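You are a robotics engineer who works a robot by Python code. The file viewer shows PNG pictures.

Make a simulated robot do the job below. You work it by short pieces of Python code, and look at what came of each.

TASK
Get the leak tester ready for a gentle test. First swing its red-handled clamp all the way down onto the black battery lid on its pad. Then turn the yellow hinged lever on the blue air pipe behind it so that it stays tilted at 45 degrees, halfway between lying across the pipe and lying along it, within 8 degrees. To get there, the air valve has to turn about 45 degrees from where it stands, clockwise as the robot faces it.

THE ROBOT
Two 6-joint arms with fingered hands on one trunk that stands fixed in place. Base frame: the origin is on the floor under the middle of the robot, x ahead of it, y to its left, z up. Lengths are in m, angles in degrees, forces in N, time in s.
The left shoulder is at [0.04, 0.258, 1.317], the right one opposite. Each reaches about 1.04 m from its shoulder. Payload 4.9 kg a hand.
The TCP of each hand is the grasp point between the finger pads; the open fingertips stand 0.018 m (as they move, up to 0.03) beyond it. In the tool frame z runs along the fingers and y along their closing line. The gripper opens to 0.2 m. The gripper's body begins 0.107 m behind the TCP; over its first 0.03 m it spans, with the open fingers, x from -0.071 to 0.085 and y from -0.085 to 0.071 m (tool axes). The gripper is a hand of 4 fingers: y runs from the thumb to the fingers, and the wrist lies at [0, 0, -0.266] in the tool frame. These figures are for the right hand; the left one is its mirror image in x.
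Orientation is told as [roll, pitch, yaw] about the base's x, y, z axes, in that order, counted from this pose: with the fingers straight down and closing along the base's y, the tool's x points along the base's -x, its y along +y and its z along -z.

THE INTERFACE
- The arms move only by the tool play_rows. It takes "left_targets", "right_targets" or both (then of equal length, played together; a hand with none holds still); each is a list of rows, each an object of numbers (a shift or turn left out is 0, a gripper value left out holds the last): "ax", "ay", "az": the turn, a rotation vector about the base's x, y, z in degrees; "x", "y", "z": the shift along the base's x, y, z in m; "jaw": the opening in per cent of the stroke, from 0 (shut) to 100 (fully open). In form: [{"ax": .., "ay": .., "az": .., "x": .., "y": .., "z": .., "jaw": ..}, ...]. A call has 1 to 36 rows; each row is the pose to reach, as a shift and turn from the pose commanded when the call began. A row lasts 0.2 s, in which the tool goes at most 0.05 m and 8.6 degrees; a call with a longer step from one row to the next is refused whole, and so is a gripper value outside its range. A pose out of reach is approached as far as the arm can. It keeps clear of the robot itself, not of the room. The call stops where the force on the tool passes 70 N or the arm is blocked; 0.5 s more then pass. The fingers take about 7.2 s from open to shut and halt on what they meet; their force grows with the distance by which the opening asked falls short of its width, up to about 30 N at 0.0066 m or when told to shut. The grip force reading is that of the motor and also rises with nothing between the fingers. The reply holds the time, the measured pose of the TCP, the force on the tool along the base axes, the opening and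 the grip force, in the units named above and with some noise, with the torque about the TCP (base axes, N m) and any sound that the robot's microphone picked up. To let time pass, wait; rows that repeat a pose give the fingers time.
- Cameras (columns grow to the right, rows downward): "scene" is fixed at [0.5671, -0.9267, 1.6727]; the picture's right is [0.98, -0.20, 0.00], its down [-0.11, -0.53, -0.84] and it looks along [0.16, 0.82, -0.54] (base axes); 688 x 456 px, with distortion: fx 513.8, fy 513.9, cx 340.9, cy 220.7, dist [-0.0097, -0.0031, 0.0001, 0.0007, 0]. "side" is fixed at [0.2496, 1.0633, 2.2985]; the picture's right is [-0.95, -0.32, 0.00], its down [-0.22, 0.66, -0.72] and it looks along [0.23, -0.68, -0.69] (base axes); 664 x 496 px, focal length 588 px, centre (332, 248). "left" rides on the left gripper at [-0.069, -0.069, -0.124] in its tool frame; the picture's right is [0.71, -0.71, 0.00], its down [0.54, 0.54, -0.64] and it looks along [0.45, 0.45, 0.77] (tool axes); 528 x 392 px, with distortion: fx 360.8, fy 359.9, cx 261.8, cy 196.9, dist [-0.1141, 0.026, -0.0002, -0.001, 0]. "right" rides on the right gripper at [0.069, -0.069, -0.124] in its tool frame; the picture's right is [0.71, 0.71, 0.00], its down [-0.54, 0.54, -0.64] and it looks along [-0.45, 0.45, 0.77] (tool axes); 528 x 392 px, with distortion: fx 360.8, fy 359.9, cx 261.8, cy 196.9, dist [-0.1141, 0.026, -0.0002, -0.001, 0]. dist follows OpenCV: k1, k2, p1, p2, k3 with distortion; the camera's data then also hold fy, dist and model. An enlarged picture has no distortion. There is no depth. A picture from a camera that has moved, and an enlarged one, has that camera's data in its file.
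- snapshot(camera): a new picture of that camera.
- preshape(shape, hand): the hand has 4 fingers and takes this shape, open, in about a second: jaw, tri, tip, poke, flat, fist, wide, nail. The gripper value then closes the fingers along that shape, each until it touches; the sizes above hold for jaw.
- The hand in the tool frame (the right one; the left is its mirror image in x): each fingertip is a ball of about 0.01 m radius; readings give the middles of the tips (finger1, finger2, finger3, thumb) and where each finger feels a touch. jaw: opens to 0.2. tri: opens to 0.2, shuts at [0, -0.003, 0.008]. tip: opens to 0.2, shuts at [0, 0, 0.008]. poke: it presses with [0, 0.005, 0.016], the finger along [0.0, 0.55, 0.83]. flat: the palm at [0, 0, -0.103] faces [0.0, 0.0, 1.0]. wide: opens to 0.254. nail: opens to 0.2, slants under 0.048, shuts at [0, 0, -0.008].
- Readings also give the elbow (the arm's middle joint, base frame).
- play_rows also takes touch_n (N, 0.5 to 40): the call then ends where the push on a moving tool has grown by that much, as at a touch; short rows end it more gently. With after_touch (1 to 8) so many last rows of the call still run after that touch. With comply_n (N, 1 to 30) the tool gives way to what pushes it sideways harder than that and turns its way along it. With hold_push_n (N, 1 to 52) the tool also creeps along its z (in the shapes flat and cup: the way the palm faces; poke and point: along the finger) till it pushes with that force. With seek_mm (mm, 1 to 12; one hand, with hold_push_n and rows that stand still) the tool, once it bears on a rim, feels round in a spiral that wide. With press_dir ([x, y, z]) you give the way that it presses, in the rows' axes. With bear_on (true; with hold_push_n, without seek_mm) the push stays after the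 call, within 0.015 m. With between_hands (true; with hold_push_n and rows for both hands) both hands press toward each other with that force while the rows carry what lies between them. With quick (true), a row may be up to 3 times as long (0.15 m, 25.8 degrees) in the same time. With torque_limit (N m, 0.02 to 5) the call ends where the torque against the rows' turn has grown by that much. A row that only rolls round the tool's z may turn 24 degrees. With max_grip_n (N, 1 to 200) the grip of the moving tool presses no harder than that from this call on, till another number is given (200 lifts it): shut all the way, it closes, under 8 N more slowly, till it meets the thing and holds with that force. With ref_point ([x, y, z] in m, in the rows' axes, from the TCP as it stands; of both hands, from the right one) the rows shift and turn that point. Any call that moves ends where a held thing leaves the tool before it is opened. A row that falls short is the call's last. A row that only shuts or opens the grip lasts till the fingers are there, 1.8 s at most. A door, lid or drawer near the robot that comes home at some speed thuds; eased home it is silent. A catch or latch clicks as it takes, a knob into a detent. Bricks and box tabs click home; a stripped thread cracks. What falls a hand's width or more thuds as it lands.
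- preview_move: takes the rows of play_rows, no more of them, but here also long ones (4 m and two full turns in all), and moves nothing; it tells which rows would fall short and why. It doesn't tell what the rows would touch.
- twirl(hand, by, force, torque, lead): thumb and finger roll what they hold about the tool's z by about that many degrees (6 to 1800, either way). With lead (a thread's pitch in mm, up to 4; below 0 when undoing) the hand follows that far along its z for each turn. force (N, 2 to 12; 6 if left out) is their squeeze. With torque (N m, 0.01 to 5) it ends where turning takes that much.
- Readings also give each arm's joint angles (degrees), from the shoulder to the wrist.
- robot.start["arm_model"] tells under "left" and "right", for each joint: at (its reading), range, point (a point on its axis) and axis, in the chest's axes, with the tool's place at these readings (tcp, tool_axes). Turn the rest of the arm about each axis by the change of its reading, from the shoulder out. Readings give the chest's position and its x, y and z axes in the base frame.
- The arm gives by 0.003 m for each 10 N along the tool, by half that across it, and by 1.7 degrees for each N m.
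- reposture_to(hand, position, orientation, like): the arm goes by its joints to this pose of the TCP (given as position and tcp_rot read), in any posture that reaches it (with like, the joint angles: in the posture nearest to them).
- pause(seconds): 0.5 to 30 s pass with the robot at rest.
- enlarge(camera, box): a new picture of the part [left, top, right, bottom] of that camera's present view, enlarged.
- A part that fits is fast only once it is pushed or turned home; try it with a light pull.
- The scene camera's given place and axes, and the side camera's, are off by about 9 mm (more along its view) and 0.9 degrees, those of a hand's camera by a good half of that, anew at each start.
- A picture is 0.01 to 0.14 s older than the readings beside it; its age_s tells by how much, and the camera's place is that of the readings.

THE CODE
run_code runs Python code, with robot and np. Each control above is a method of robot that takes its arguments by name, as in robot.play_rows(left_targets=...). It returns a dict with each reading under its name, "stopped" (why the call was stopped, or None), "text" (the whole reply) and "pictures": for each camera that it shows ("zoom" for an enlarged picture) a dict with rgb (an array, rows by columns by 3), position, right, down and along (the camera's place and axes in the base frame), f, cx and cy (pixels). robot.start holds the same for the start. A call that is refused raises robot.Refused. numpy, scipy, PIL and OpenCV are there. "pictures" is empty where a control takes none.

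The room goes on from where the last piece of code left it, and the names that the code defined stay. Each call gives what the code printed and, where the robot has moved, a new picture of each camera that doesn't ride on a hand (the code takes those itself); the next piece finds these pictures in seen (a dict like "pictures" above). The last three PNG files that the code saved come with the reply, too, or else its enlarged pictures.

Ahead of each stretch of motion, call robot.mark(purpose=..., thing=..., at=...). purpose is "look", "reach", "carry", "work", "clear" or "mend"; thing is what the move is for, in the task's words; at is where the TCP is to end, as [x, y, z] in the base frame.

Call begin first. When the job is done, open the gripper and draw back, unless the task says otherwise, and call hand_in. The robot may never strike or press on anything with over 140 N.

Request:
begin()

```text
The code runs in /workdir/runs/start0.
t: 0.0
left_position: [0.4332, 0.6613, 1.4269]
left_tcp_rot: [0.0, 0.0, 0.1]
left_force: [-0.6, 1.4, 0.2]
left_ft_torque: [0.0, 0.0, -0.01]
left_width: 0.1999
left_grip_force: 0.0
left_shape: jaw
left_fingertips: [[-0.11, 0.0007, 0.0082], [0.0001, 0.1102, 0.0072], [0.1095, -0.0002, 0.0076], [-0.0005, -0.1104, 0.009]]
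left_joint angles: [-0.6, 133.2, 0.0, 67.7, -96.9, 131.8, -154.8]
left_elbow: [0.0768, 0.5284, 1.5757]
right_position: [0.4388, -0.4985, 1.4277]
right_tcp_rot: [-0.1, 0.0, -21.1]
right_force: [-0.8, 0.1, -0.7]
right_ft_torque: [0.0, 0.02, 0.07]
right_width: 0.2
right_grip_force: 0.0
right_shape: jaw
right_fingertips: [[0.1088, -0.0001, 0.0079], [0.0001, 0.109, 0.0085], [-0.1086, 0.0, 0.0084], [0.0009, -0.1098, 0.0086]]
right_joint angles: [5.1, 144.6, 0.0, 88.6, -75.5, 118.6, 70.2]
right_elbow: [0.0449, -0.4733, 1.6226]
chest position: [0.0011, 0.0006, 1.3174]
chest axes: [[1.0, 0.0, 0.0], [0.0, 1.0, 0.0], [0.0, 0.0, 1.0]]
at 0 s; pictures: scene, side
```

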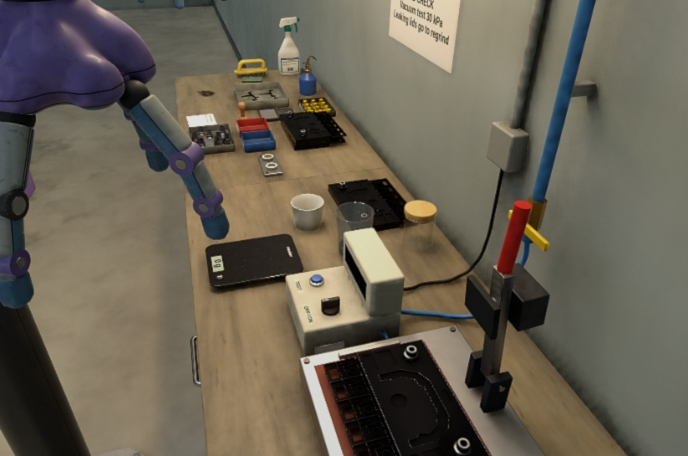

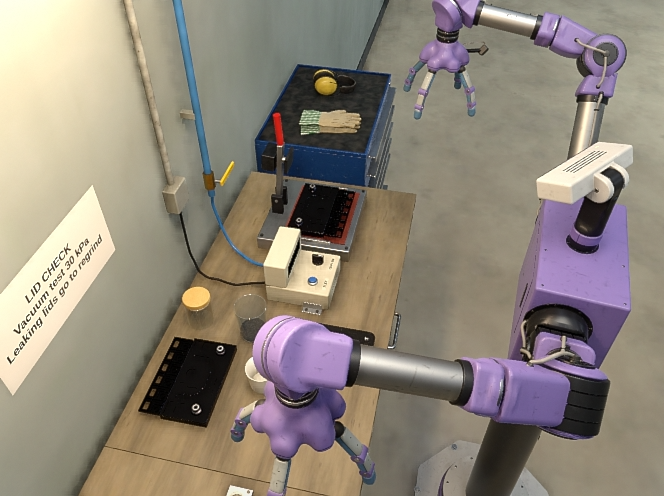

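```python
import numpy as np, cv2
from PIL import Image
print(robot.start.keys())
for k,v in robot.start['pictures'].items():
    print(k,{a:b for a,b in v.items() if a!='rgb'})
print(robot.start['arm_model'])
Z={}
def zoom(cam,box,name):
    r=robot.enlarge(camera=cam,box=box)
    p=r['pictures']['zoom']
    Z[name]=p
    Image.fromarray(p['rgb']).save(name+'.png')
    print(name,p['rgb'].shape,{a:b for a,b in p.items() if a!='rgb'})
    return p
zoom('scene',[420,170,620,430],'sc1')
zoom('side',[170,90,380,270],'sd1')
zoom('scene',[280,290,580,456],'sc2')
```

```text
dict_keys(['stopped', 'text', 't', 'left_position', 'left_tcp_rot', 'left_force', 'left_ft_torque', 'left_width', 'left_grip_force', 'left_shape', 'left_fingertips', 'left_joint angles', 'left_elbow', 'right_position', 'right_tcp_rot', 'right_force', 'right_ft_torque', 'right_width', 'right_grip_force', 'right_shape', 'right_fingertips', 'right_joint angles', 'right_elbow', 'chest position', 'chest axes', 'pictures', 'arm_model'])
scene {'position': array([ 0.5671, -0.9267,  1.6727]), 'right': array([ 0.9807, -0.1956,  0.    ]), 'down': array([-0.1058, -0.5306, -0.841 ]), 'along': array([ 0.1645,  0.8248, -0.541 ]), 'f': 513.8, 'cx': 340.9, 'cy': 220.7, 'fy': 513.9, 'dist': array([-0.0097, -0.0031,  0.0001,  0.0007,  0.    ]), 'model': 'radial', 'age_s': 0.066}
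right {'position': array([ 0.349 , -0.5385,  1.5499]), 'right': array([-4.052e-01,  9.142e-01, -5.000e-04]), 'down': array([0.7004, 0.3108, 0.6426]), 'along': array([ 0.5876,  0.26  , -0.7662]), 'f': 360.8, 'cx': 261.8, 'cy': 196.9, 'fy': 359.9, 'dist': array([-0.1141,  0.026 , -0.0002, -0.001 ,  0.    ]), 'model': 'radial', 'age_s': 0.031}
left {'position': array([0.5016, 0.5924, 1.5512]), 'right': array([-0.7073, -0.7069, -0.0013]), 'down': array([-0.5425,  0.5417,  0.6421]), 'along': array([-0.4532,  0.4549, -0.7667]), 'f': 360.8, 'cx': 261.8, 'cy': 196.9, 'fy': 359.9, 'dist': array([-0.1141,  0.026 , -0.0002, -0.001 ,  0.    ]), 'model': 'radial', 'age_s': 0.04}
side {'position': array([0.2496, 1.0633, 2.2985]), 'right': array([-0.9482, -0.3177,  0.    ]), 'down': array([-0.2207,  0.6588, -0.7192]), 'along': array([ 0.2285, -0.682 , -0.6948]), 'f': 587.6, 'cx': 332.0, 'cy': 248.0, 'age_s': 0.083}
{'left': {'at': [-0.61, 133.25, 0.0, 67.71, -96.94, 131.77, -154.75], 'range': [[-66.0, 170.0], [-23.0, 147.0], [0.0, 0.0], [2.0, 144.0], [-164.0, 164.0], [-164.0, 164.0], [-172.0, 172.0]], 'point': [[0.04, 0.1816, 0.0], [0.04, 0.2581, 0.0], [0.0408, 0.3396, 0.0767], [0.0755, 0.5299, 0.2553], [0.1814, 0.5871, 0.3081], [0.4325, 0.6619, 0.3757], [0.4325, 0.6619, 0.3207]], 'axis': [[0.0, -1.0, 0.0], [0.9999, 0.0, -0.0106], [0.0, 0.0, 0.0], [-0.0077, 0.6852, -0.7283], [-0.928, -0.2762, -0.25], [-0.7836, 0.3694, 0.4995], [-0.0008, 0.0, 1.0]], 'slides': [False, False, False, False, False, False, False], 'tcp': [0.4327, 0.6619, 0.11], 'tool_axes': [[-1.0, 0.0001, -0.0008], [0.0001, 1.0, 0.0], [0.0008, 0.0, -1.0]]}, 'right': {'at': [5.09, 144.62, 0.0, 88.6, -75.55, 118.58, 70.19], 'range': [[-66.0, 170.0], [-23.0, 147.0], [0.0, 0.0], [2.0, 144.0], [-164.0, 164.0], [-164.0, 164.0], [-172.0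, 172.0]], 'point': [[0.04, -0.1817, 0.0], [0.04, -0.2581, 0.0], [0.0319, -0.3229, 0.0909], [0.0457, -0.4742, 0.3059], [0.1691, -0.495, 0.3463], [0.438, -0.4988, 0.3756], [0.438, -0.4988, 0.3206]], 'axis': [[0.0, -1.0, 0.0], [-0.9961, 0.0, -0.0887], [0.0, 0.0, 0.0], [-0.0513, 0.8153, 0.5768], [0.994, -0.0141, 0.1084], [0.567, 0.6545, -0.5001], [-0.0001, 0.0003, -1.0]], 'slides': [False, False, False, False, False, False, False], 'tcp': [0.4379, -0.4987, 0.1099], 'tool_axes': [[-0.933, 0.36, 0.0002], [0.36, 0.933, 0.0002], [-0.0001, 0.0003, -1.0]]}}
sc1 (452, 688, 3) {'position': array([ 0.5671, -0.9267,  1.6727]), 'right': array([ 0.9807, -0.1956,  0.    ]), 'down': array([-0.1058, -0.5306, -0.841 ]), 'along': array([ 0.1645,  0.8248, -0.541 ]), 'f': 890.6, 'cx': 60.3, 'cy': 88.0, 'age_s': 0.066}
sd1 (496, 664, 3) {'position': array([0.2496, 1.0633, 2.2985]), 'right': array([-0.9482, -0.3177,  0.    ]), 'down': array([-0.2207,  0.6588, -0.7192]), 'along': array([ 0.2285, -0.682 , -0.6948]), 'f': 1619.1, 'cx': 489.1, 'cy': 435.4, 'age_s': 0.083}
sc2 (452, 688, 3) {'position': array([ 0.5671, -0.9267,  1.6727]), 'right': array([ 0.9807, -0.1956,  0.    ]), 'down': array([-0.1058, -0.5306, -0.841 ]), 'along': array([ 0.1645,  0.8248, -0.541 ]), 'f': 1174.4, 'cx': 139.6, 'cy': -91.9, 'age_s': 0.066}
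at 0 s; pictures: sc1.png, sd1.png, sc2.png
```

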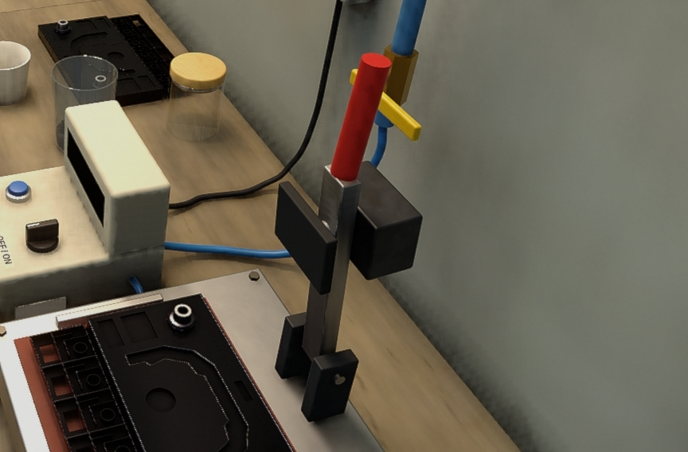

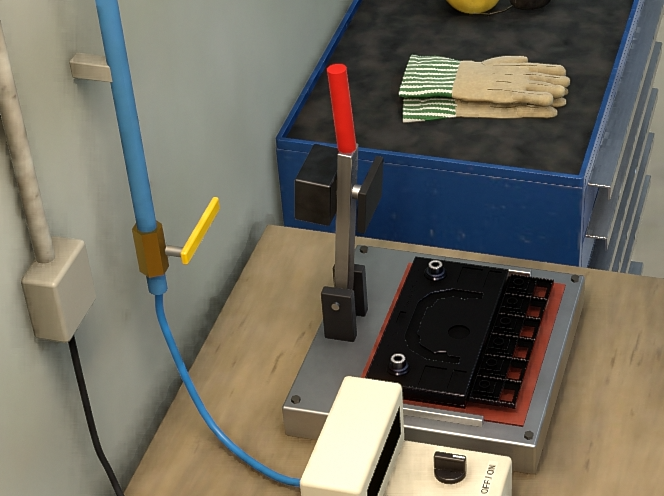

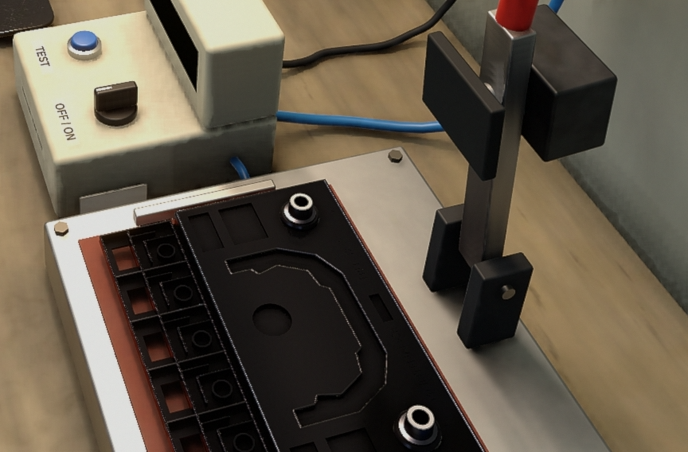

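```python
zoom('scene',[480,185,580,285],'sc3')
zoom('side',[190,145,260,205],'sd2')
zoom('side',[235,105,325,225],'sd3')
```

```text
sc3 (452, 688, 3) {'position': array([ 0.5671, -0.9267,  1.6727]), 'right': array([ 0.9807, -0.1956,  0.    ]), 'down': array([-0.1058, -0.5306, -0.841 ]), 'along': array([ 0.1645,  0.8248, -0.541 ]), 'f': 2320.0, 'cx': -510.9, 'cy': 161.5, 'age_s': 0.066}
sd2 (496, 664, 3) {'position': array([0.2496, 1.0633, 2.2985]), 'right': array([-0.9482, -0.3177,  0.    ]), 'down': array([-0.2207,  0.6588, -0.7192]), 'along': array([ 0.2285, -0.682 , -0.6948]), 'f': 4857.3, 'cx': 1216.5, 'cy': 851.5, 'age_s': 0.083}
sd3 (496, 664, 3) {'position': array([0.2496, 1.0633, 2.2985]), 'right': array([-0.9482, -0.3177,  0.    ]), 'down': array([-0.2207,  0.6588, -0.7192]), 'along': array([ 0.2285, -0.682 , -0.6948]), 'f': 2428.6, 'cx': 546.9, 'cy': 591.1, 'age_s': 0.083}
at 0 s; pictures: sc3.png, sd2.png, sd3.png
```

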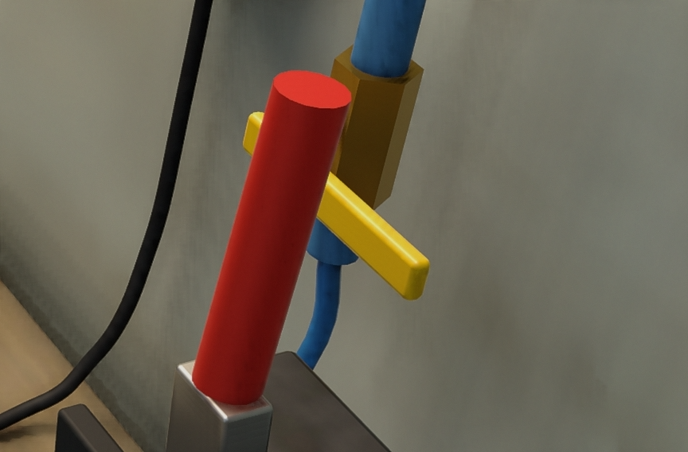

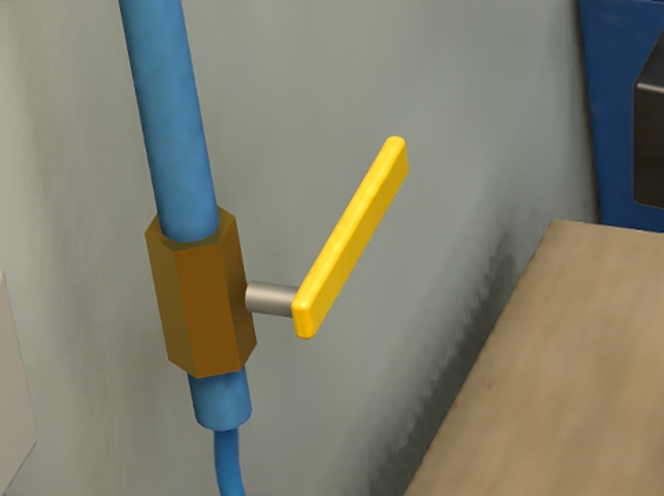

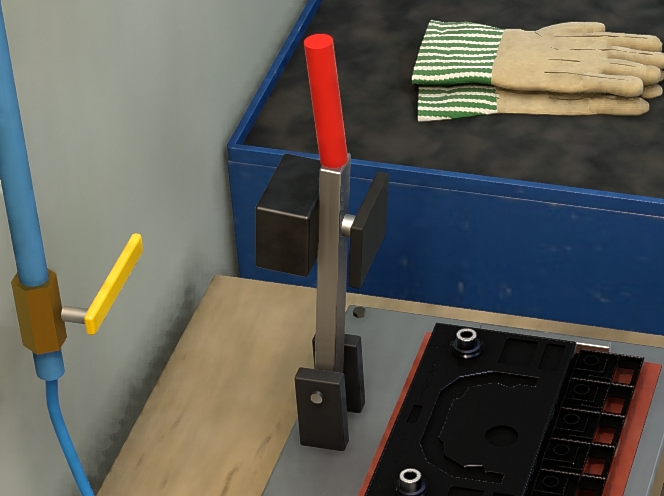

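```python
zoom('scene',[440,330,540,430],'sc4')
zoom('side',[250,170,380,265],'sd4')
p=robot.snapshot(camera='right')['pictures']['right']; Z['r0']=p
Image.fromarray(p['rgb']).save('r0.png')
```

```text
sc4 (452, 688, 3) {'position': array([ 0.5671, -0.9267,  1.6727]), 'right': array([ 0.9807, -0.1956,  0.    ]), 'down': array([-0.1058, -0.5306, -0.841 ]), 'along': array([ 0.1645,  0.8248, -0.541 ]), 'f': 2312.3, 'cx': -328.3, 'cy': -492.0, 'age_s': 0.066}
sd4 (496, 664, 3) {'position': array([0.2496, 1.0633, 2.2985]), 'right': array([-0.9482, -0.3177,  0.    ]), 'down': array([-0.2207,  0.6588, -0.7192]), 'along': array([ 0.2285, -0.682 , -0.6948]), 'f': 3001.2, 'cx': 418.8, 'cy': 403.8, 'age_s': 0.083}
at 0 s; pictures: sc4.png, sd4.png, r0.png
```

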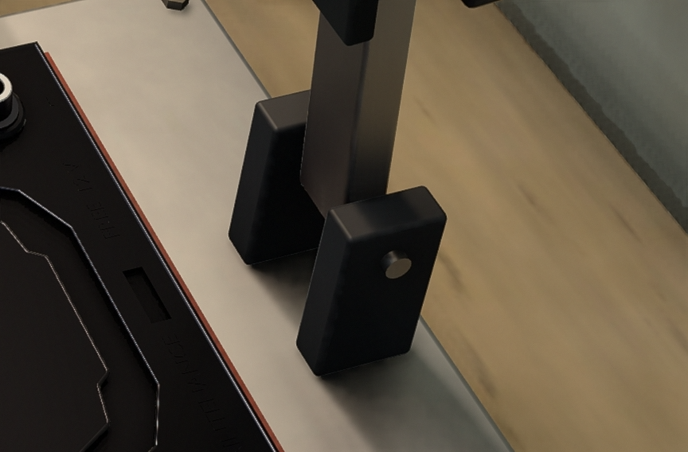

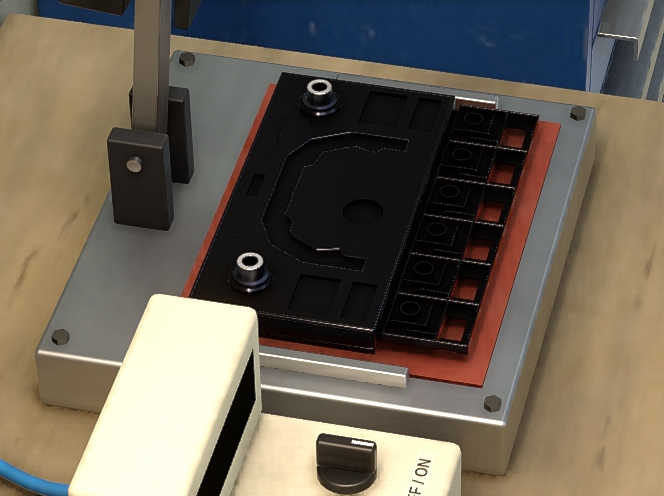

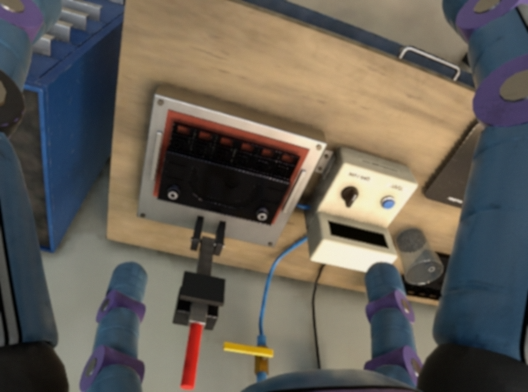

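```python
zoom('right',[150,290,290,392],'r1')
zoom('right',[125,170,295,290],'r2')
zoom('right',[125,75,345,255],'r3')
```

```text
r1 (393, 528, 3) {'position': array([ 0.349 , -0.5385,  1.5499]), 'right': array([-4.052e-01,  9.142e-01, -5.000e-04]), 'down': array([0.7004, 0.3108, 0.6426]), 'along': array([ 0.5876,  0.26  , -0.7662]), 'f': 1284.3, 'cx': 419.5, 'cy': -335.2, 'age_s': 0.031}
r2 (393, 528, 3) {'position': array([ 0.349 , -0.5385,  1.5499]), 'right': array([-4.052e-01,  9.142e-01, -5.000e-04]), 'down': array([0.7004, 0.3108, 0.6426]), 'along': array([ 0.5876,  0.26  , -0.7662]), 'f': 1098.2, 'cx': 425.8, 'cy': 92.5, 'age_s': 0.031}
r3 (393, 528, 3) {'position': array([ 0.349 , -0.5385,  1.5499]), 'right': array([-4.052e-01,  9.142e-01, -5.000e-04]), 'down': array([0.7004, 0.3108, 0.6426]), 'along': array([ 0.5876,  0.26  , -0.7662]), 'f': 765.8, 'cx': 323.1, 'cy': 266.7, 'age_s': 0.031}
at 0 s; pictures: r1.png, r2.png, r3.png
```

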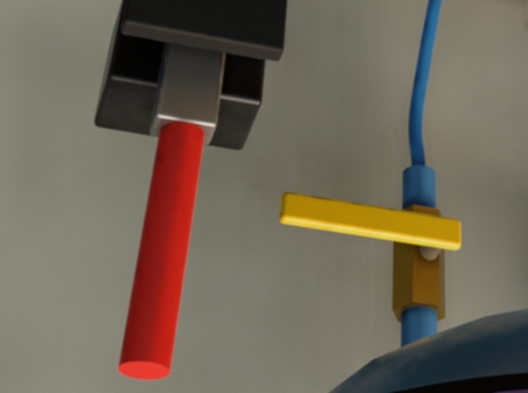

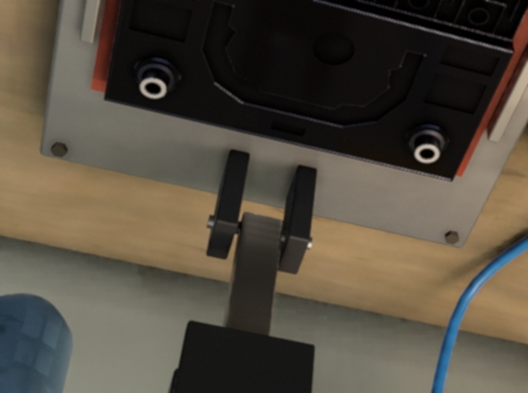

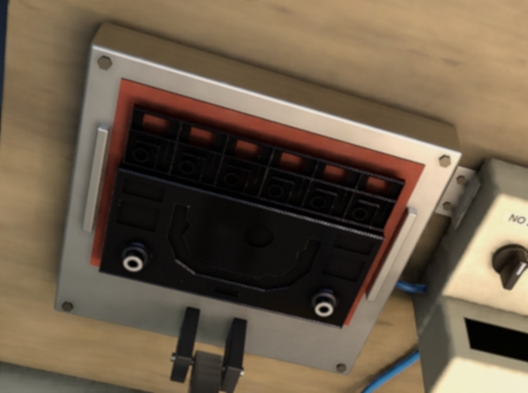

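```python
from scipy.spatial.transform import Rotation as Rot
from scipy.optimize import least_squares
np.set_printoptions(precision=4,suppress=True,linewidth=160)
def camR(p):
    M=np.stack([p['right'],p['down'],p['along']],1); u,s,vt=np.linalg.svd(M); return u@vt
def ray(p,uv):
    d=camR(p)@np.array([(uv[0]-p['cx'])/p['f'],(uv[1]-p['cy'])/p['f'],1]); return np.array(p['position']),d/np.linalg.norm(d)
def tri(obs):
    A=np.zeros((3,3));b=np.zeros(3)
    for n,uv in obs:
        o,d=ray(Z[n],uv); M=np.eye(3)-np.outer(d,d); A+=M;b+=M@o
    return np.linalg.solve(A,b)
OBS={
'htop':[('sc3',(312,89)),('sd3',(318.5,41)),('r1',(144.5,370))],
'hbase':[('sc3',(226,388)),('sd3',(334.5,162)),('r1',(181,130))],
'termR':[('sc2',(420,417)),('sd4',(319,87)),('r2',(153,87))],
'termL':[('sc2',(301,202)),('sd4',(250,261)),('r2',(427,153))],
'bBL':[('sc2',(395,155)),('sd4',(60,336)),('r2',(452,237))],
'bFL':[('sc2',(61,228)),('sd4',(492,403)),('r3',(445,160))],
'bBR':[('sd4',(186,58)),('r2',(58,149))],
'bFR':[('sd4',(577,112)),('r3',(104,62))],
'pinR':[('sc4',(398,265)),('r2',(210,221))],
'pinL':[('sd4',(134,165)),('r2',(310,244))],
'ltip':[('sc3',(416,280)),('r1',(283,208)),('sd2',(398,154))],
'lhub':[('sc3',(254,132)),('r1',(460,235)),('sd2',(303,320))],
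}
P0={k:tri(v) for k,v in OBS.items()}
def cam_of(n): return {'sc':0,'sd':1}.get(n[:2],2)
def proj(n,X,c):
    p=Z[n]; e=c[cam_of(n)]
    R=camR(p); o=np.array(p['position'])+R@e[:3]; R=R@Rot.from_rotvec(e[3:]).as_matrix()
    q=(np.asarray(X)-o)@R
    return np.stack([p['cx']+p['f']*q[...,0]/q[...,2],p['cy']+p['f']*q[...,1]/q[...,2]],-1),q[...,2]
sig=np.array([[.005,.005,.009]+[.009]*3]*2+[[.003,.003,.005]+[.005]*3])
def ba(OBS):
    keys=list(OBS)
    def res(x):
        c=x[:18].reshape(3,6); r=[(c/sig).ravel()]
        for i,k in enumerate(keys):
            X=x[18+3*i:21+3*i]
            for n,uv in OBS[k]:
                u,z=proj(n,X,c); r.append((u-uv)*z/Z[n]['f']/0.0008)
        return np.concatenate(r)
    s=least_squares(res,np.concatenate([np.zeros(18)]+[tri(OBS[k]) for k in keys]))
    return s.x[:18].reshape(3,6),{k:s.x[18+3*i:21+3*i] for i,k in enumerate(keys)},s
C,P,s=ba(OBS)
print(C, s.cost)
for k in OBS: print(k,P0[k],P[k])
```

```text
[[ 0.0038  0.0034  0.002   0.001   0.0025 -0.0148]
 [-0.0003 -0.001   0.0019  0.0036  0.0049  0.0008]
 [ 0.0016 -0.0001 -0.0038  0.0023 -0.0003  0.0005]] 5.944963932218059
htop [ 0.9204 -0.4069  1.3249] [ 0.9159 -0.412   1.3294]
hbase [ 0.9143 -0.408   1.2172] [ 0.9102 -0.4133  1.2226]
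termR [ 0.8449 -0.5112  0.9859] [ 0.8423 -0.5161  0.9929]
termL [ 0.8255 -0.3205  0.9868] [ 0.8231 -0.3263  0.9925]
bBL [ 0.9353 -0.2499  0.9479] [ 0.9321 -0.2561  0.9544]
bFL [ 0.6428 -0.2796  0.9504] [ 0.6419 -0.2856  0.9544]
bBR [ 0.9767 -0.5631  0.9423] [ 0.9636 -0.5636  0.9546]
bFR [ 0.684  -0.5934  0.9414] [ 0.6734 -0.5926  0.9555]
pinR [ 0.921  -0.4509  1.0186] [ 0.933  -0.4472  1.0091]
pinL [ 0.9351 -0.3712  1.0014] [ 0.9241 -0.3742  1.0112]
ltip [ 1.0448 -0.3125  1.1747] [ 1.0396 -0.318   1.1808]
lhub [ 1.0335 -0.2046  1.1746] [ 1.0286 -0.2106  1.1801]
at 0 s; pictures: none, as the robot has not moved
```

```python
yaw=np.radians(5.8)
U=np.array([np.cos(yaw),np.sin(yaw),0]);V=np.array([-np.sin(yaw),np.cos(yaw),0]);W=np.array([0,0,1.])
H=(P['pinR']+P['pinL'])/2
def cray(n,uv,c=None):
    c=C if c is None else c
    p=Z[n]; e=c[cam_of(n)]
    R=camR(p); o=np.array(p['position'])+R@e[:3]; R=R@Rot.from_rotvec(e[3:]).as_matrix()
    d=R@np.array([(uv[0]-p['cx'])/p['f'],(uv[1]-p['cy'])/p['f'],1]); return o,d/np.linalg.norm(d)
def onplane(n,uv,p0,nn):
    o,d=cray(n,uv); return o+d*((p0-o)@nn)/(d@nn)
def ctri(obs):
    A=np.zeros((3,3));b=np.zeros(3)
    for n,uv in obs:
        o,d=cray(n,uv); M=np.eye(3)-np.outer(d,d); A+=M;b+=M@o
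    return np.linalg.solve(A,b)
def loc(X): return np.array([(X-H)@U,(X-H)@V,(X-H)@W])
print('H',H)
print('handle top edges',loc(onplane('sd3',(304,41),H,V)),loc(onplane('sd3',(333,41),H,V)))
print('handle base edges',loc(onplane('sd3',(320.5,162),H,V)),loc(onplane('sd3',(348,162),H,V)))
print('bar right face low', loc(onplane('sc4',(346,200),H-0.015*V,V)),loc(onplane('sc4',(387,190),H-0.015*V,V)))
print('bar right face top', loc(onplane('sc3',(222,420),H-0.015*V,V)),loc(onplane('sc3',(272,405),H-0.015*V,V)))
print('pad corners (right face)',[loc(onplane('sc2',uv,H-0.04*V,V)) for uv in [(490,113),(504,108),(483,180),(495,177)]])
print('weight (right face)',[loc(onplane('sc2',uv,H-0.04*V,V)) for uv in [(557,95),(618,78),(604,145),(545,161)]])
print('plate corner top',onplane('sd4',(506,424),np.array([0,0,.951]),W))
X=onplane('sd4',(506,424),np.array([0,0,.951]),W); print('plate corner bottom',onplane('sd4',(503,474),X,V))
print('lid corner',ctri([('sc2',(325,181)),('r2',(453,181))]),ctri([('sd4',(281,73)),('r2',(105,99))]))
zoom('scene',[270,110,550,360],'sc5')
zoom('side',[140,150,360,330],'sd5')
```

```text
H [ 0.9285 -0.4107  1.0102]
handle top edges [-0.0012  0.      0.3181] [-0.0241  0.      0.3211]
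handle base edges [-0.0072 -0.      0.2108] [-0.0298  0.      0.2141]
bar right face low [-0.0094 -0.015   0.0115] [ 0.0071 -0.015   0.0114]
bar right face top [-0.0291 -0.015   0.2133] [-0.0121 -0.015   0.2154]
pad corners (right face) [array([-0.0518, -0.04  ,  0.1814]), array([-0.0427, -0.04  ,  0.1831]), array([-0.0453, -0.04  ,  0.124 ]), array([-0.0369, -0.04  ,  0.1242])]
weight (right face) [array([-0.0066, -0.04  ,  0.1846]), array([ 0.0354, -0.04  ,  0.1881]), array([ 0.0406, -0.04  ,  0.1309]), array([-0.002 , -0.04  ,  0.1285])]
plate corner top [ 0.6285 -0.2731  0.951 ]
plate corner bottom [ 0.6294 -0.273   0.9052]
lid corner [ 0.8565 -0.2908  0.9739] [ 0.8811 -0.5428  0.9762]
sc5 (452, 688, 3) {'position': array([ 0.5671, -0.9267,  1.6727]), 'right': array([ 0.9807, -0.1956,  0.    ]), 'down': array([-0.1058, -0.5306, -0.841 ]), 'along': array([ 0.1645,  0.8248, -0.541 ]), 'f': 927.8, 'cx': 219.0, 'cy': 200.2, 'age_s': 0.066}
sd5 (496, 664, 3) {'position': array([0.2496, 1.0633, 2.2985]), 'right': array([-0.9482, -0.3177,  0.    ]), 'down': array([-0.2207,  0.6588, -0.7192]), 'along': array([ 0.2285, -0.682 , -0.6948]), 'f': 1619.1, 'cx': 558.0, 'cy': 270.0, 'age_s': 0.083}
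at 0 s; pictures: sc5.png, sd5.png
```

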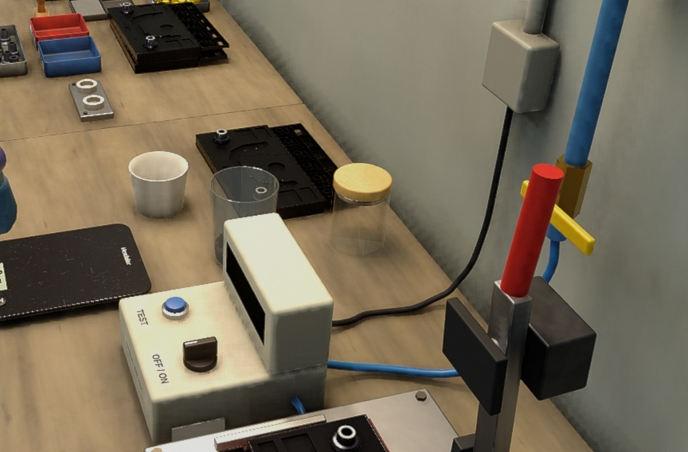

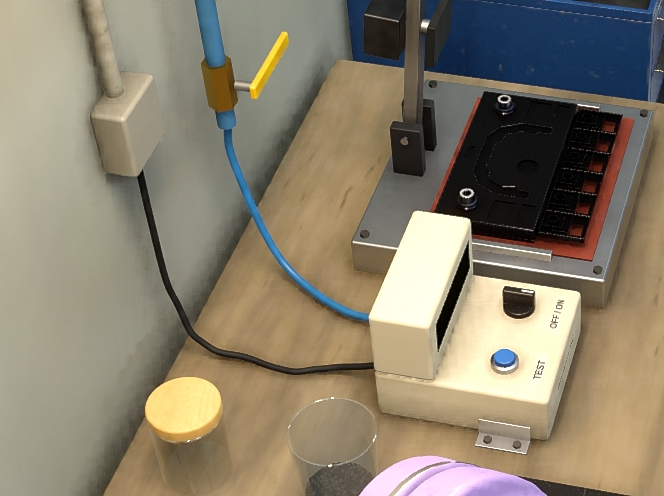

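```python
print('display corners',[ctri([('sc5',a),('sd5',b)]) for a,b in [((224,222),(433,322)),((277,213),(371,314)),((333,299),(415,212)),((267,311),(470,219))]])
print('jbox',[ctri([('sc5',a),('sd5',b)]) for a,b in [((493,23),(126,119)),((526,47),(153,75))]])
print('pipe top of valve',ctri([('sc3',(381,64)),('sd2',(189,222)),('r1',(419,313))]))
print('pipe bottom',ctri([('sc3',(331,251)),('sd2',(224,412)),('r1',(419,170))]))
am=robot.start['arm_model']['right']; chest=np.array(robot.start['chest position'])
def fk(q,all=False):
    R=np.eye(3);t=np.zeros(3);pts=[]
    for i in range(7):
        a=np.array(am['axis'][i]);p=np.array(am['point'][i]);pts.append(R@p+t+chest)
        if np.linalg.norm(a)<.5: continue
        Ri=Rot.from_rotvec(a/np.linalg.norm(a)*np.radians(q[i]-am['at'][i])).as_matrix()
        t=R@(p-Ri@p)+t;R=R@Ri
    T=R@np.array(am['tcp'])+t+chest; Rt=R@np.array(am['tool_axes']).T
    return (T,Rt,pts) if all else (T,Rt)
idx=[0,1,3,4,5,6]; rng=np.array(am['range'])
def ik(T,Rt,q0):
    def f(x):
        q=np.zeros(7);q[idx]=x;t,r=fk(q)
        return np.concatenate([(t-T)*1000,Rot.from_matrix(r@Rt.T).as_rotvec()*200,(x-np.array(q0)[idx])*0.002])
    s=least_squares(f,np.clip(np.array(q0)[idx],rng[idx,0]+.01,rng[idx,1]-.01),bounds=(rng[idx,0],rng[idx,1]))
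    q=np.zeros(7);q[idx]=s.x;return q,np.linalg.norm(s.fun[:6])
R00=np.diag([-1.,1,-1])
def Rrpy(rpy): return Rot.from_euler('xyz',rpy,degrees=True).as_matrix()@R00
def rot(ax,deg): return Rot.from_rotvec(np.array(ax)*np.radians(deg)).as_matrix()
def Rtool(phi,roll=0,yw=5.8): # phi: pitch below horizontal
    return rot(W,yw)@rot([0,1,0],-(90-phi))@R00@rot(W,roll)
q0=np.array(robot.start['right_joint angles']); print(fk(q0),Rrpy(robot.start['right_tcp_rot']))
hb=H+U*-0.0185+W*0.2125; ht=H+U*-0.0127+W*0.3195; hd=(ht-hb)/np.linalg.norm(ht-hb)
G=ht-hd*0.032
print('G',G)
for phi0,phi1 in [(35,55),(45,55)]:
    q=q0; T0=np.array(robot.start['right_position']);Ra=Rrpy(robot.start['right_tcp_rot']);Rb=Rtool(phi0)
    rv=Rot.from_matrix(Rb@Ra.T).as_rotvec()
    for s_ in np.linspace(0,1,9):
        q,e=ik(T0+(G-T0)*s_,Rot.from_rotvec(rv*s_).as_matrix()@Ra,q); print('app',q.round(0),round(e,1))
    for th in np.linspace(0,85,8):
        T=H+rot(V,-th)@(G-H); q,e=ik(T,Rtool(phi0+(phi1-phi0)*th/85),q); print(round(th),T,q.round(0),round(e,1),fk(q,True)[2][3])
```

```text
display corners [array([ 0.7547, -0.0465,  1.0604]), array([ 0.8217, -0.0371,  1.0597]), array([ 0.8394, -0.2055,  1.0594]), array([ 0.7706, -0.2119,  1.0604])]
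jbox [array([ 1.0643, -0.0211,  1.2775]), array([ 1.0703, -0.0914,  1.2793])]
pipe top of valve [ 1.0739 -0.2169  1.21  ]
pipe bottom [ 1.0732 -0.217   1.1195]
(array([ 0.4389, -0.4978,  1.4273]), array([[-0.9329,  0.3602, -0.0001],
       [ 0.3602,  0.9329,  0.0017],
       [ 0.0007,  0.0015, -1.    ]])) [[-0.933   0.36   -0.0006]
 [ 0.36    0.933  -0.0016]
 [ 0.     -0.0017 -1.    ]]
G [ 0.9142 -0.4122  1.2977]
app [  5. 145.   0.  89. -76. 119.  70.] 0.0
app [  1. 147.   0.  88. -66. 103.  75.] 1.3
app [ -2. 147.   0.  89. -58.  87.  79.] 10.0
app [ -6. 147.   0.  90. -51.  72.  81.] 18.0
app [-10. 147.   0.  90. -44.  56.  80.] 26.4
app [-15. 147.   0.  89. -33.  41.  76.] 36.1
app [-22. 147.   0.  87. -15.  27.  62.] 48.6
app [-29. 147.   0.  83.  24.  20.  25.] 66.1
app [-37. 147.   0.  78.  61.  25. -18.] 91.1
0 [ 0.9142 -0.4122  1.2977] [-37. 147.   0.  78.  61.  25. -18.] 91.1 [ 0.2564 -0.4608  1.5468]
12 [ 0.8543 -0.4182  1.2883] [-31. 147.   0.  85.  41.  17.   6.] 55.5 [ 0.2315 -0.4608  1.5679]
24 [ 0.7978 -0.424   1.2663] [-26. 147.   0.  91.   2.  14.  45.] 25.4 [ 0.2098 -0.4608  1.583 ]
36 [ 0.7471 -0.4291  1.233 ] [-24. 147.   0.  98. -35.  16.  82.] 0.9 [ 0.1964 -0.4608  1.591 ]
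49 [ 0.7046 -0.4334  1.1896] [-21. 140.   0. 105. -63.  17. 103.] 0.0 [ 0.1747 -0.4964  1.5731]
61 [ 0.672  -0.4368  1.1383] [-21. 134.   0. 109. -84.  20. 117.] 0.0 [ 0.1654 -0.5275  1.5453]
73 [ 0.651  -0.4389  1.0811] [-25. 130.   0. 111. -96.  20. 126.] 0.0 [ 0.1747 -0.5416  1.5218]
85 [ 0.6423 -0.4398  1.0209] [ -34.  133.    0.  110. -104.   16.  137.] 0.0 [ 0.2085 -0.5314  1.5104]
app [  5. 145.   0.  89. -76. 119.  70.] 0.0
app [  0. 147.   0.  87. -66. 104.  74.] 3.4
app [ -3. 147.   0.  87. -58.  90.  76.] 14.8
app [ -7. 147.   0.  87. -50.  75.  77.] 25.7
app [-11. 147.   0.  87. -42.  61.  76.] 37.0
app [-17. 147.   0.  85. -32.  48.  71.] 49.5
app [-23. 147.   0.  83. -16.  36.  59.] 64.4
app [-29. 147.   0.  80.  10.  28.  35.] 83.4
app [-37. 147.   0.  76.  41.  28.   2.] 108.5
0 [ 0.9142 -0.4122  1.2977] [-37. 147.   0.  76.  41.  28.   2.] 108.5 [ 0.254  -0.4608  1.549 ]
12 [ 0.8543 -0.4182  1.2883] [-31. 147.   0.  82.  20.  24.  24.] 71.8 [ 0.2311 -0.4608  1.5682]
24 [ 0.7978 -0.424   1.2663] [-27. 147.   0.  88.  -6.  22.  49.] 39.6 [ 0.2111 -0.4608  1.5821]
36 [ 0.7471 -0.4291  1.233 ] [-24. 147.   0.  95. -29.  23.  72.] 12.2 [ 0.1985 -0.4608  1.5898]
49 [ 0.7046 -0.4334  1.1896] [-22. 144.   0. 102. -50.  22.  90.] 0.0 [ 0.1857 -0.4793  1.5823]
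61 [ 0.672  -0.4368  1.1383] [-22. 137.   0. 108. -73.  22. 107.] 0.0 [ 0.1742 -0.5143  1.5554]
73 [ 0.651  -0.4389  1.0811] [-26. 132.   0. 110. -90.  21. 121.] 0.0 [ 0.1797 -0.5348  1.5277]
85 [ 0.6423 -0.4398  1.0209] [ -34.  133.    0.  110. -104.   16.  137.] 0.0 [ 0.2085 -0.5314  1.5104]
at 0 s; pictures: none, as the robot has not moved
```

```python
rs=np.random.RandomState(0)
def allik(T,Rt,n=40):
    sols=[]
    for i in range(n):
        qq=rs.uniform(rng[:,0],rng[:,1]); q,e=ik(T,Rt,qq)
        if e<0.5 and not any(np.abs(q-s).max()<3 for s in sols): sols.append(q)
    return sorted(sols,key=lambda q:(q[1].round(),q[5]))
ld=(P['ltip']-P['lhub']);ld/=np.linalg.norm(ld)
pipe=np.array([1.0736,-0.217,1.18])
piv=P['lhub']+ld*((pipe-P['lhub'])@ld); print('piv',piv, (P['ltip']-piv)@ld)
L0=piv-V*0.07; L1=piv+rot(U,45)@(L0-piv)
Gend=H+rot(V,-85)@(G-H)
for name,T,Rt in [('G20',G,Rtool(20)),('G35',G,Rtool(35)),('Gend',Gend,Rtool(55)),('L0',L0,Rtool(8,-90)),('L1',L1,rot(U,45)@Rtool(8,-90))]:
    print(name,T)
    for q in allik(T,Rt,30): print('   ',q.round(0),fk(q,True)[2][3],fk(q,True)[2][5])
def row(T,Rt,T0,R0,jaw=None):
    rv=np.degrees(Rot.from_matrix(Rt@R0.T).as_rotvec());d=T-T0
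    r=dict(x=float(d[0]),y=float(d[1]),z=float(d[2]),ax=float(rv[0]),ay=float(rv[1]),az=float(rv[2]))
    if jaw is not None:r['jaw']=float(jaw)
    return r
T0=np.array(robot.start['right_position']);Ra=Rrpy(robot.start['right_tcp_rot'])
print(robot.preview_move(right_targets=[row(G,Rtool(35),T0,Ra)])['text'])
print(robot.preview_move(right_targets=[row(L0,Rtool(8,-90),T0,Ra)])['text'])
```

```text
piv [ 1.0297 -0.2215  1.1802] 0.09702775222636852
G20 [ 0.9142 -0.4122  1.2977]
    [ 56.  21.   0.  74.  49. -74. -81.] [ 0.3495 -0.3886  1.1501] [ 0.6658 -0.4374  1.3887]
G35 [ 0.9142 -0.4122  1.2977]
    [ 68.  18.   0.  63.  50. -93. -75.] [ 0.3828 -0.3701  1.2133] [ 0.6977 -0.4342  1.4502]
Gend [ 0.6423 -0.4398  1.0209]
    [ 14.  47.   0. 110.  77. -98. -51.] [ 0.1329 -0.5314  1.0789] [ 0.4908 -0.4552  1.2386]
    [  14.   47.    0.  110. -163.   98.   69.] [ 0.1329 -0.5314  1.079 ] [ 0.4908 -0.4552  1.2386]
    [-34. 133.   0. 110.  84. -16. -35.] [ 0.2086 -0.5314  1.5104] [ 0.4908 -0.4552  1.2386]
    [ -34.  133.    0.  110. -104.   16.  137.] [ 0.2085 -0.5314  1.5104] [ 0.4908 -0.4552  1.2386]
L0 [ 1.0368 -0.2911  1.1802]
    [ 60.   5.   0.  42.  35. -26. 162.] [ 0.3806 -0.29    1.1625] [ 0.775  -0.3176  1.2172]
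    [  60.    5.    0.   42. -159.   26.  -32.] [ 0.3806 -0.29    1.1624] [ 0.775  -0.3176  1.2172]
L1 [ 1.0347 -0.2707  1.1307]
    [  59.    5.    0.   35. -126.   22.  -17.] [ 0.3777 -0.2917  1.1566] [ 0.7756 -0.3232  1.1569]
right hand would fall short: row 1 (row 1: joint 2 at its end (1 is at the shoulder); short by 0.444 m and 54.0 degrees; another posture of the arm reaches the last pose)
right fingertips at the last pose, as now bent (base frame): [[0.858, -0.418, 1.203], [0.909, -0.303, 1.292], [0.982, -0.405, 1.381], [0.931, -0.521, 1.292]]
right hand would fall short: row 1 (row 1: joint 2 at its end (1 is at the shoulder); short by 0.656 m and 129.0 degrees; another posture of the arm reaches the last pose)
right fingertips at the last pose, as now bent (base frame): [[1.055, -0.399, 1.178], [1.029, -0.292, 1.07], [1.033, -0.182, 1.178], [1.059, -0.289, 1.287]]
at 0 s; pictures: scene, side
```

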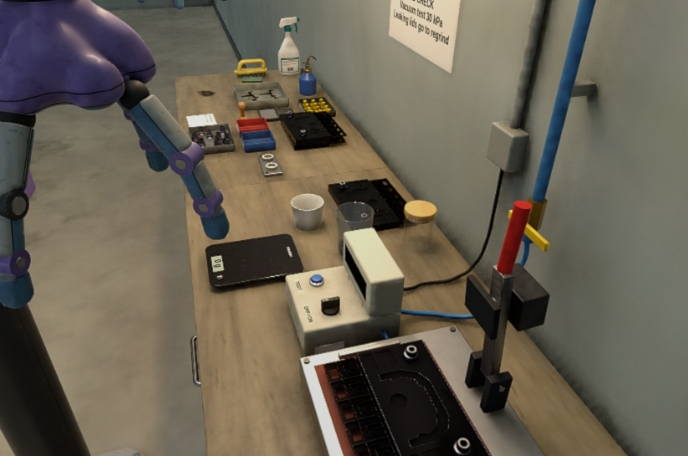

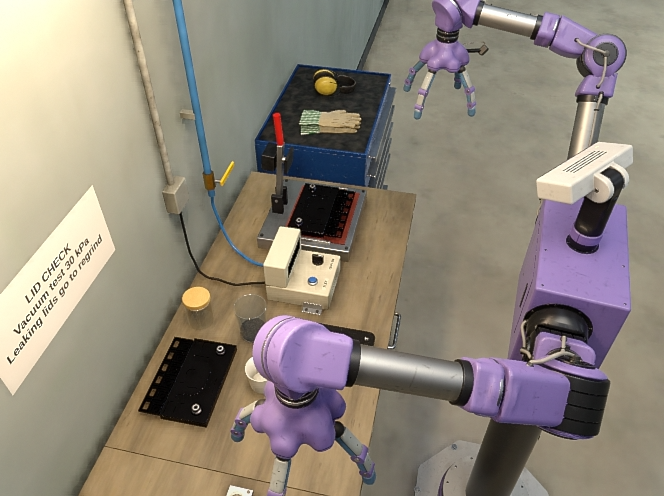

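```python
qG,_=ik(G,Rtool(38),np.array([68,18,0,63,50,-93,-75.]))
print(qG)
for back in [0.10,0.16]:
    Tp=G-Rtool(20)[:,2]*back
    qp,e=ik(Tp,Rtool(38),qG);print('pre',Tp,qp.round(0),e)
    for s_ in np.linspace(0,1,11):
        T,R_,pts=fk(q0+(qp-q0)*s_,True)
        d=(Tp-T0)/np.linalg.norm(Tp-T0); off=(T-T0)-d*np.clip((T-T0)@d,0,np.linalg.norm(Tp-T0))
        print(round(s_,1),T,R_[:,2],round(np.linalg.norm(off),3),'elbow',pts[3])
q=qG
for th in np.linspace(0,85,8):
    T=H+rot(V,-th)@(G-H); q,e=ik(T,Rtool(38+(58-38)*th/85),q); print(round(th),T,q.round(0),round(e,1),fk(q,True)[2][3])
for ph in [0,8,15,20,25]:
    q=np.array([60,5,0,42,35,-26,-18.])
    for a in [0,22,45]:
        q,e=ik(piv+rot(U,a)@(L0-piv),rot(U,a)@Rtool(ph,90),q); print(ph,a,q.round(0),round(e,1),fk(q,True)[2][3],fk(q,True)[2][5])
```

```text
[ 70.4551  16.915    0.      59.295   49.806  -95.6593 -74.205 ]
pre [ 0.8207 -0.4217  1.3319] [  63.   24.    0.   82.   65. -114.  -59.] 6.200262469649242e-05
0.0 [ 0.4389 -0.4978  1.4273] [-0.0001  0.0017 -1.    ] 0.001 elbow [ 0.0468 -0.4737  1.6232]
0.1 [ 0.5114 -0.5019  1.4407] [ 0.3848  0.2471 -0.8893] 0.034 elbow [ 0.0259 -0.5327  1.5711]
0.2 [ 0.5777 -0.5055  1.4996] [ 0.705   0.4473 -0.5504] 0.108 elbow [ 0.0187 -0.5794  1.5076]
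0.3 [ 0.6183 -0.5391  1.5844] [ 0.8756  0.4769 -0.0763] 0.207 elbow [ 0.027  -0.6118  1.4381]
0.4 [ 0.6333 -0.6136  1.6519] [0.8928 0.2869 0.3472] 0.299 elbow [ 0.0511 -0.6285  1.3683]
0.5 [ 0.6423 -0.7084  1.6629] [ 0.8341 -0.0511  0.5492] 0.362 elbow [ 0.0898 -0.6286  1.3037]
0.6 [ 0.6687 -0.7801  1.6077] [ 0.7972 -0.3765  0.4718] 0.387 elbow [ 0.1399 -0.6123  1.2493]
0.7 [ 0.7193 -0.7873  1.5112] [ 0.8251 -0.5319  0.1904] 0.364 elbow [ 0.1973 -0.5802  1.209 ]
0.8 [ 0.7781 -0.7141  1.4149] [ 0.8783 -0.4537 -0.151 ] 0.284 elbow [ 0.2567 -0.5338  1.1852]
0.9 [ 0.8176 -0.5791  1.3518] [ 0.878  -0.2036 -0.4332] 0.154 elbow [ 0.3127 -0.4751  1.1788]
1.0 [ 0.8207 -0.4217  1.3319] [ 0.784   0.0797 -0.6157] 0.0 elbow [ 0.3597 -0.4067  1.1887]
pre [ 0.7646 -0.4273  1.3525] [  60.   29.    0.   92.   77. -123.  -49.] 0.00010023534442588284
0.0 [ 0.4389 -0.4978  1.4273] [-0.0001  0.0017 -1.    ] 0.001 elbow [ 0.0468 -0.4737  1.6232]
0.1 [ 0.5124 -0.4928  1.4368] [ 0.3778  0.2521 -0.8909] 0.027 elbow [ 0.0267 -0.5303  1.5737]
0.2 [ 0.5796 -0.4855  1.4957] [ 0.6936  0.4623 -0.5524] 0.099 elbow [ 0.0189 -0.5758  1.5137]
0.3 [ 0.6201 -0.51    1.584 ] [ 0.8638  0.4978 -0.0775] 0.197 elbow [ 0.0251 -0.6083  1.4477]
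0.4 [ 0.6341 -0.5788  1.6561] [0.8881 0.3065 0.3425] 0.287 elbow [ 0.0458 -0.6267  1.3806]
0.5 [ 0.6414 -0.6703  1.671 ] [ 0.8448 -0.0322  0.5342] 0.345 elbow [ 0.08   -0.63    1.3173]
0.6 [ 0.6635 -0.7396  1.6191] [ 0.8248 -0.3488  0.4451] 0.361 elbow [ 0.1254 -0.6183  1.2624]
0.7 [ 0.7048 -0.7459  1.5263] [ 0.8587 -0.487   0.1595] 0.33 elbow [ 0.1785 -0.5919  1.2195]
0.8 [ 0.7484 -0.6778  1.4339] [ 0.9002 -0.3986 -0.1753] 0.25 elbow [ 0.2351 -0.552   1.1911]
0.9 [ 0.7713 -0.5584  1.3731] [ 0.8804 -0.163  -0.4454] 0.13 elbow [ 0.2904 -0.5001  1.1784]
1.0 [ 0.7646 -0.4273  1.3525] [ 0.784   0.0797 -0.6157] 0.0 elbow [ 0.3395 -0.4383  1.1811]
0 [ 0.9142 -0.4122  1.2977] [ 70.  17.   0.  59.  50. -96. -74.] 0.0 [ 0.3885 -0.366   1.2289]
12 [ 0.8543 -0.4182  1.2883] [  63.   21.    0.   74.   59. -109.  -65.] 0.0 [ 0.3676 -0.3887  1.189 ]
24 [ 0.7978 -0.424   1.2663] [  56.   25.    0.   86.   69. -118.  -56.] 0.0 [ 0.3389 -0.4167  1.1553]
36 [ 0.7471 -0.4291  1.233 ] [  48.   31.    0.   95.   78. -123.  -48.] 0.0 [ 0.3005 -0.4496  1.1274]
49 [ 0.7046 -0.4334  1.1896] [  39.   37.    0.  103.   84. -122.  -44.] 0.0 [ 0.2535 -0.4843  1.1082]
61 [ 0.672  -0.4368  1.1383] [  30.   43.    0.  107.   85. -116.  -44.] 0.0 [ 0.205  -0.5136  1.0987]
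73 [ 0.651  -0.4389  1.0811] [  22.   46.    0.  109.   83. -110.  -46.] 0.0 [ 0.1676 -0.5273  1.0905]
85 [ 0.6423 -0.4398  1.0209] [  17.   44.    0.  108.   79. -106.  -49.] 0.0 [ 0.1493 -0.5184  1.0714]
0 0 [ 59.   5.   0.  40.  54. -15. -43.] 0.0 [ 0.3753 -0.2898  1.1514] [ 0.7725 -0.3181  1.1802]
0 22 [ 58.   4.   0.  38.  65. -13. -34.] 0.0 [ 0.3737 -0.2867  1.1476] [ 0.772  -0.313   1.1539]
0 45 [ 57.   3.   0.  36.  75. -10. -23.] 0.0 [ 0.3719 -0.2784  1.1428] [ 0.7704 -0.2976  1.1306]
8 0 [ 60.   5.   0.  42.  35. -26. -18.] 0.0 [ 0.3806 -0.2901  1.1625] [ 0.7751 -0.3178  1.2172]
8 22 [ 60.   6.   0.  39.  49. -24. -11.] 0.0 [ 0.3791 -0.294   1.1601] [ 0.7759 -0.3265  1.1882]
8 45 [ 59.   5.   0.  35.  65. -22.  -6.] 0.0 [ 0.3777 -0.2917  1.1566] [ 0.7756 -0.3234  1.1568]
15 0 [ 64.   5.   0.  41.  30. -36.  -9.] 0.0 [ 0.3889 -0.2894  1.1821] [ 0.7815 -0.3171  1.249 ]
15 22 [ 64.   6.   0.  36.  47. -34.  -5.] 0.0 [ 0.3878 -0.2994  1.182 ] [ 0.7836 -0.3377  1.2177]
15 45 [ 64.   7.   0.  31.  67. -31.  -4.] 0.0 [ 0.3875 -0.3021  1.1819] [ 0.7843 -0.3451  1.1793]
20 0 [ 67.   5.   0.  38.  28. -42.  -5.] 0.0 [ 0.3962 -0.2885  1.2023] [ 0.7884 -0.3164  1.2711]
20 22 [ 67.   7.   0.  32.  47. -39.  -3.] 0.0 [ 0.3958 -0.3024  1.2057] [ 0.7914 -0.3452  1.2382]
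20 45 [ 69.   8.   0.  23.  71. -37.  -5.] 0.0 [ 0.3974 -0.3083  1.2137] [ 0.7928 -0.3599  1.1949]
25 0 [ 71.   5.   0.  32.  28. -46.  -3.] 0.0 [ 0.404  -0.2873  1.2297] [ 0.7973 -0.3155  1.2925]
25 22 [ 73.   7.   0.  24.  49. -43.  -3.] 0.0 [ 0.405  -0.3046  1.242 ] [ 0.801  -0.3523  1.2581]
25 45 [ 77.   8.   0.  10.  76. -40. -12.] 3.8 [ 0.4079 -0.3125  1.2653] [ 0.7989 -0.3712  1.2099]
at 0 s; pictures: none, as the robot has not moved
```

```python
Tp=G-U*0.22+W*0.03
qp,e=ik(Tp,Rtool(35),np.array([60,29,0,92,77,-123,-49.]));print(Tp,qp,e)
rpy=Rot.from_matrix(Rtool(35)@R00.T).as_euler('xyz',degrees=True);print(rpy)
assert e<0.5
robot.mark(purpose='reach',thing='red-handled clamp',at=[float(v) for v in G])
r=robot.preshape(shape='tip',hand='right'); print(r['right_fingertips'])
try:
    r=robot.reposture_to(hand='right',position=[float(v) for v in Tp],orientation=[float(v) for v in rpy],like=[float(v) for v in qp])
    print(r['text'])
    p=robot.snapshot(camera='right')['pictures']['right']; Z['r4']=p
    Image.fromarray(p['rgb']).save('r4.png')
except robot.Refused as ex:
    print('refused',ex)
```

```text
[ 0.6953 -0.4344  1.3277] [  45.8785   44.7238    0.      107.8124   86.1037 -113.4408  -43.2964] 8.450664473686271e-05
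[  0.  -55.    5.8]
[[0.144, -0.0001, -0.0119], [0.0001, 0.109, 0.0085], [-0.1444, -0.0003, -0.0115], [0.0009, -0.1098, 0.0086]]
t: 7.6
left_position: [0.433, 0.6612, 1.427]
left_tcp_rot: [0.0, 0.0, 0.1]
left_force: [-0.4, 0.1, 0.6]
left_ft_torque: [0.02, -0.03, 0.03]
left_width: 0.1999
left_grip_force: 0.2
left_shape: jaw
left_fingertips: [[-0.11, 0.0007, 0.0082], [0.0001, 0.1102, 0.0072], [0.1095, -0.0002, 0.0076], [-0.0005, -0.1104, 0.009]]
left_joint angles: [-0.6, 133.2, 0.0, 67.7, -96.9, 131.8, -154.8]
left_elbow: [0.0768, 0.5284, 1.5757]
right_position: [0.6945, -0.4344, 1.3287]
right_tcp_rot: [0.3, -55.2, 5.4]
right_force: [0.3, 0.3, -0.4]
right_ft_torque: [0.03, 0.02, -0.02]
right_width: 0.1993
right_grip_force: 0.1
right_shape: tip
right_fingertips: [[0.1438, -0.0005, -0.0115], [0.0001, 0.109, 0.0085], [-0.1438, -0.0001, -0.0104], [0.0009, -0.1098, 0.0086]]
right_joint angles: [-5.2, 135.5, 0.0, 107.8, 118.8, -21.1, -61.8]
right_elbow: [0.0965, -0.5205, 1.58]
chest position: [0.001, 0.0005, 1.3174]
chest axes: [[1.0, 0.0, 0.0001], [0.0, 1.0, 0.0001], [-0.0001, -0.0001, 1.0]]
at 8 s; pictures: scene, side, r4.png
```

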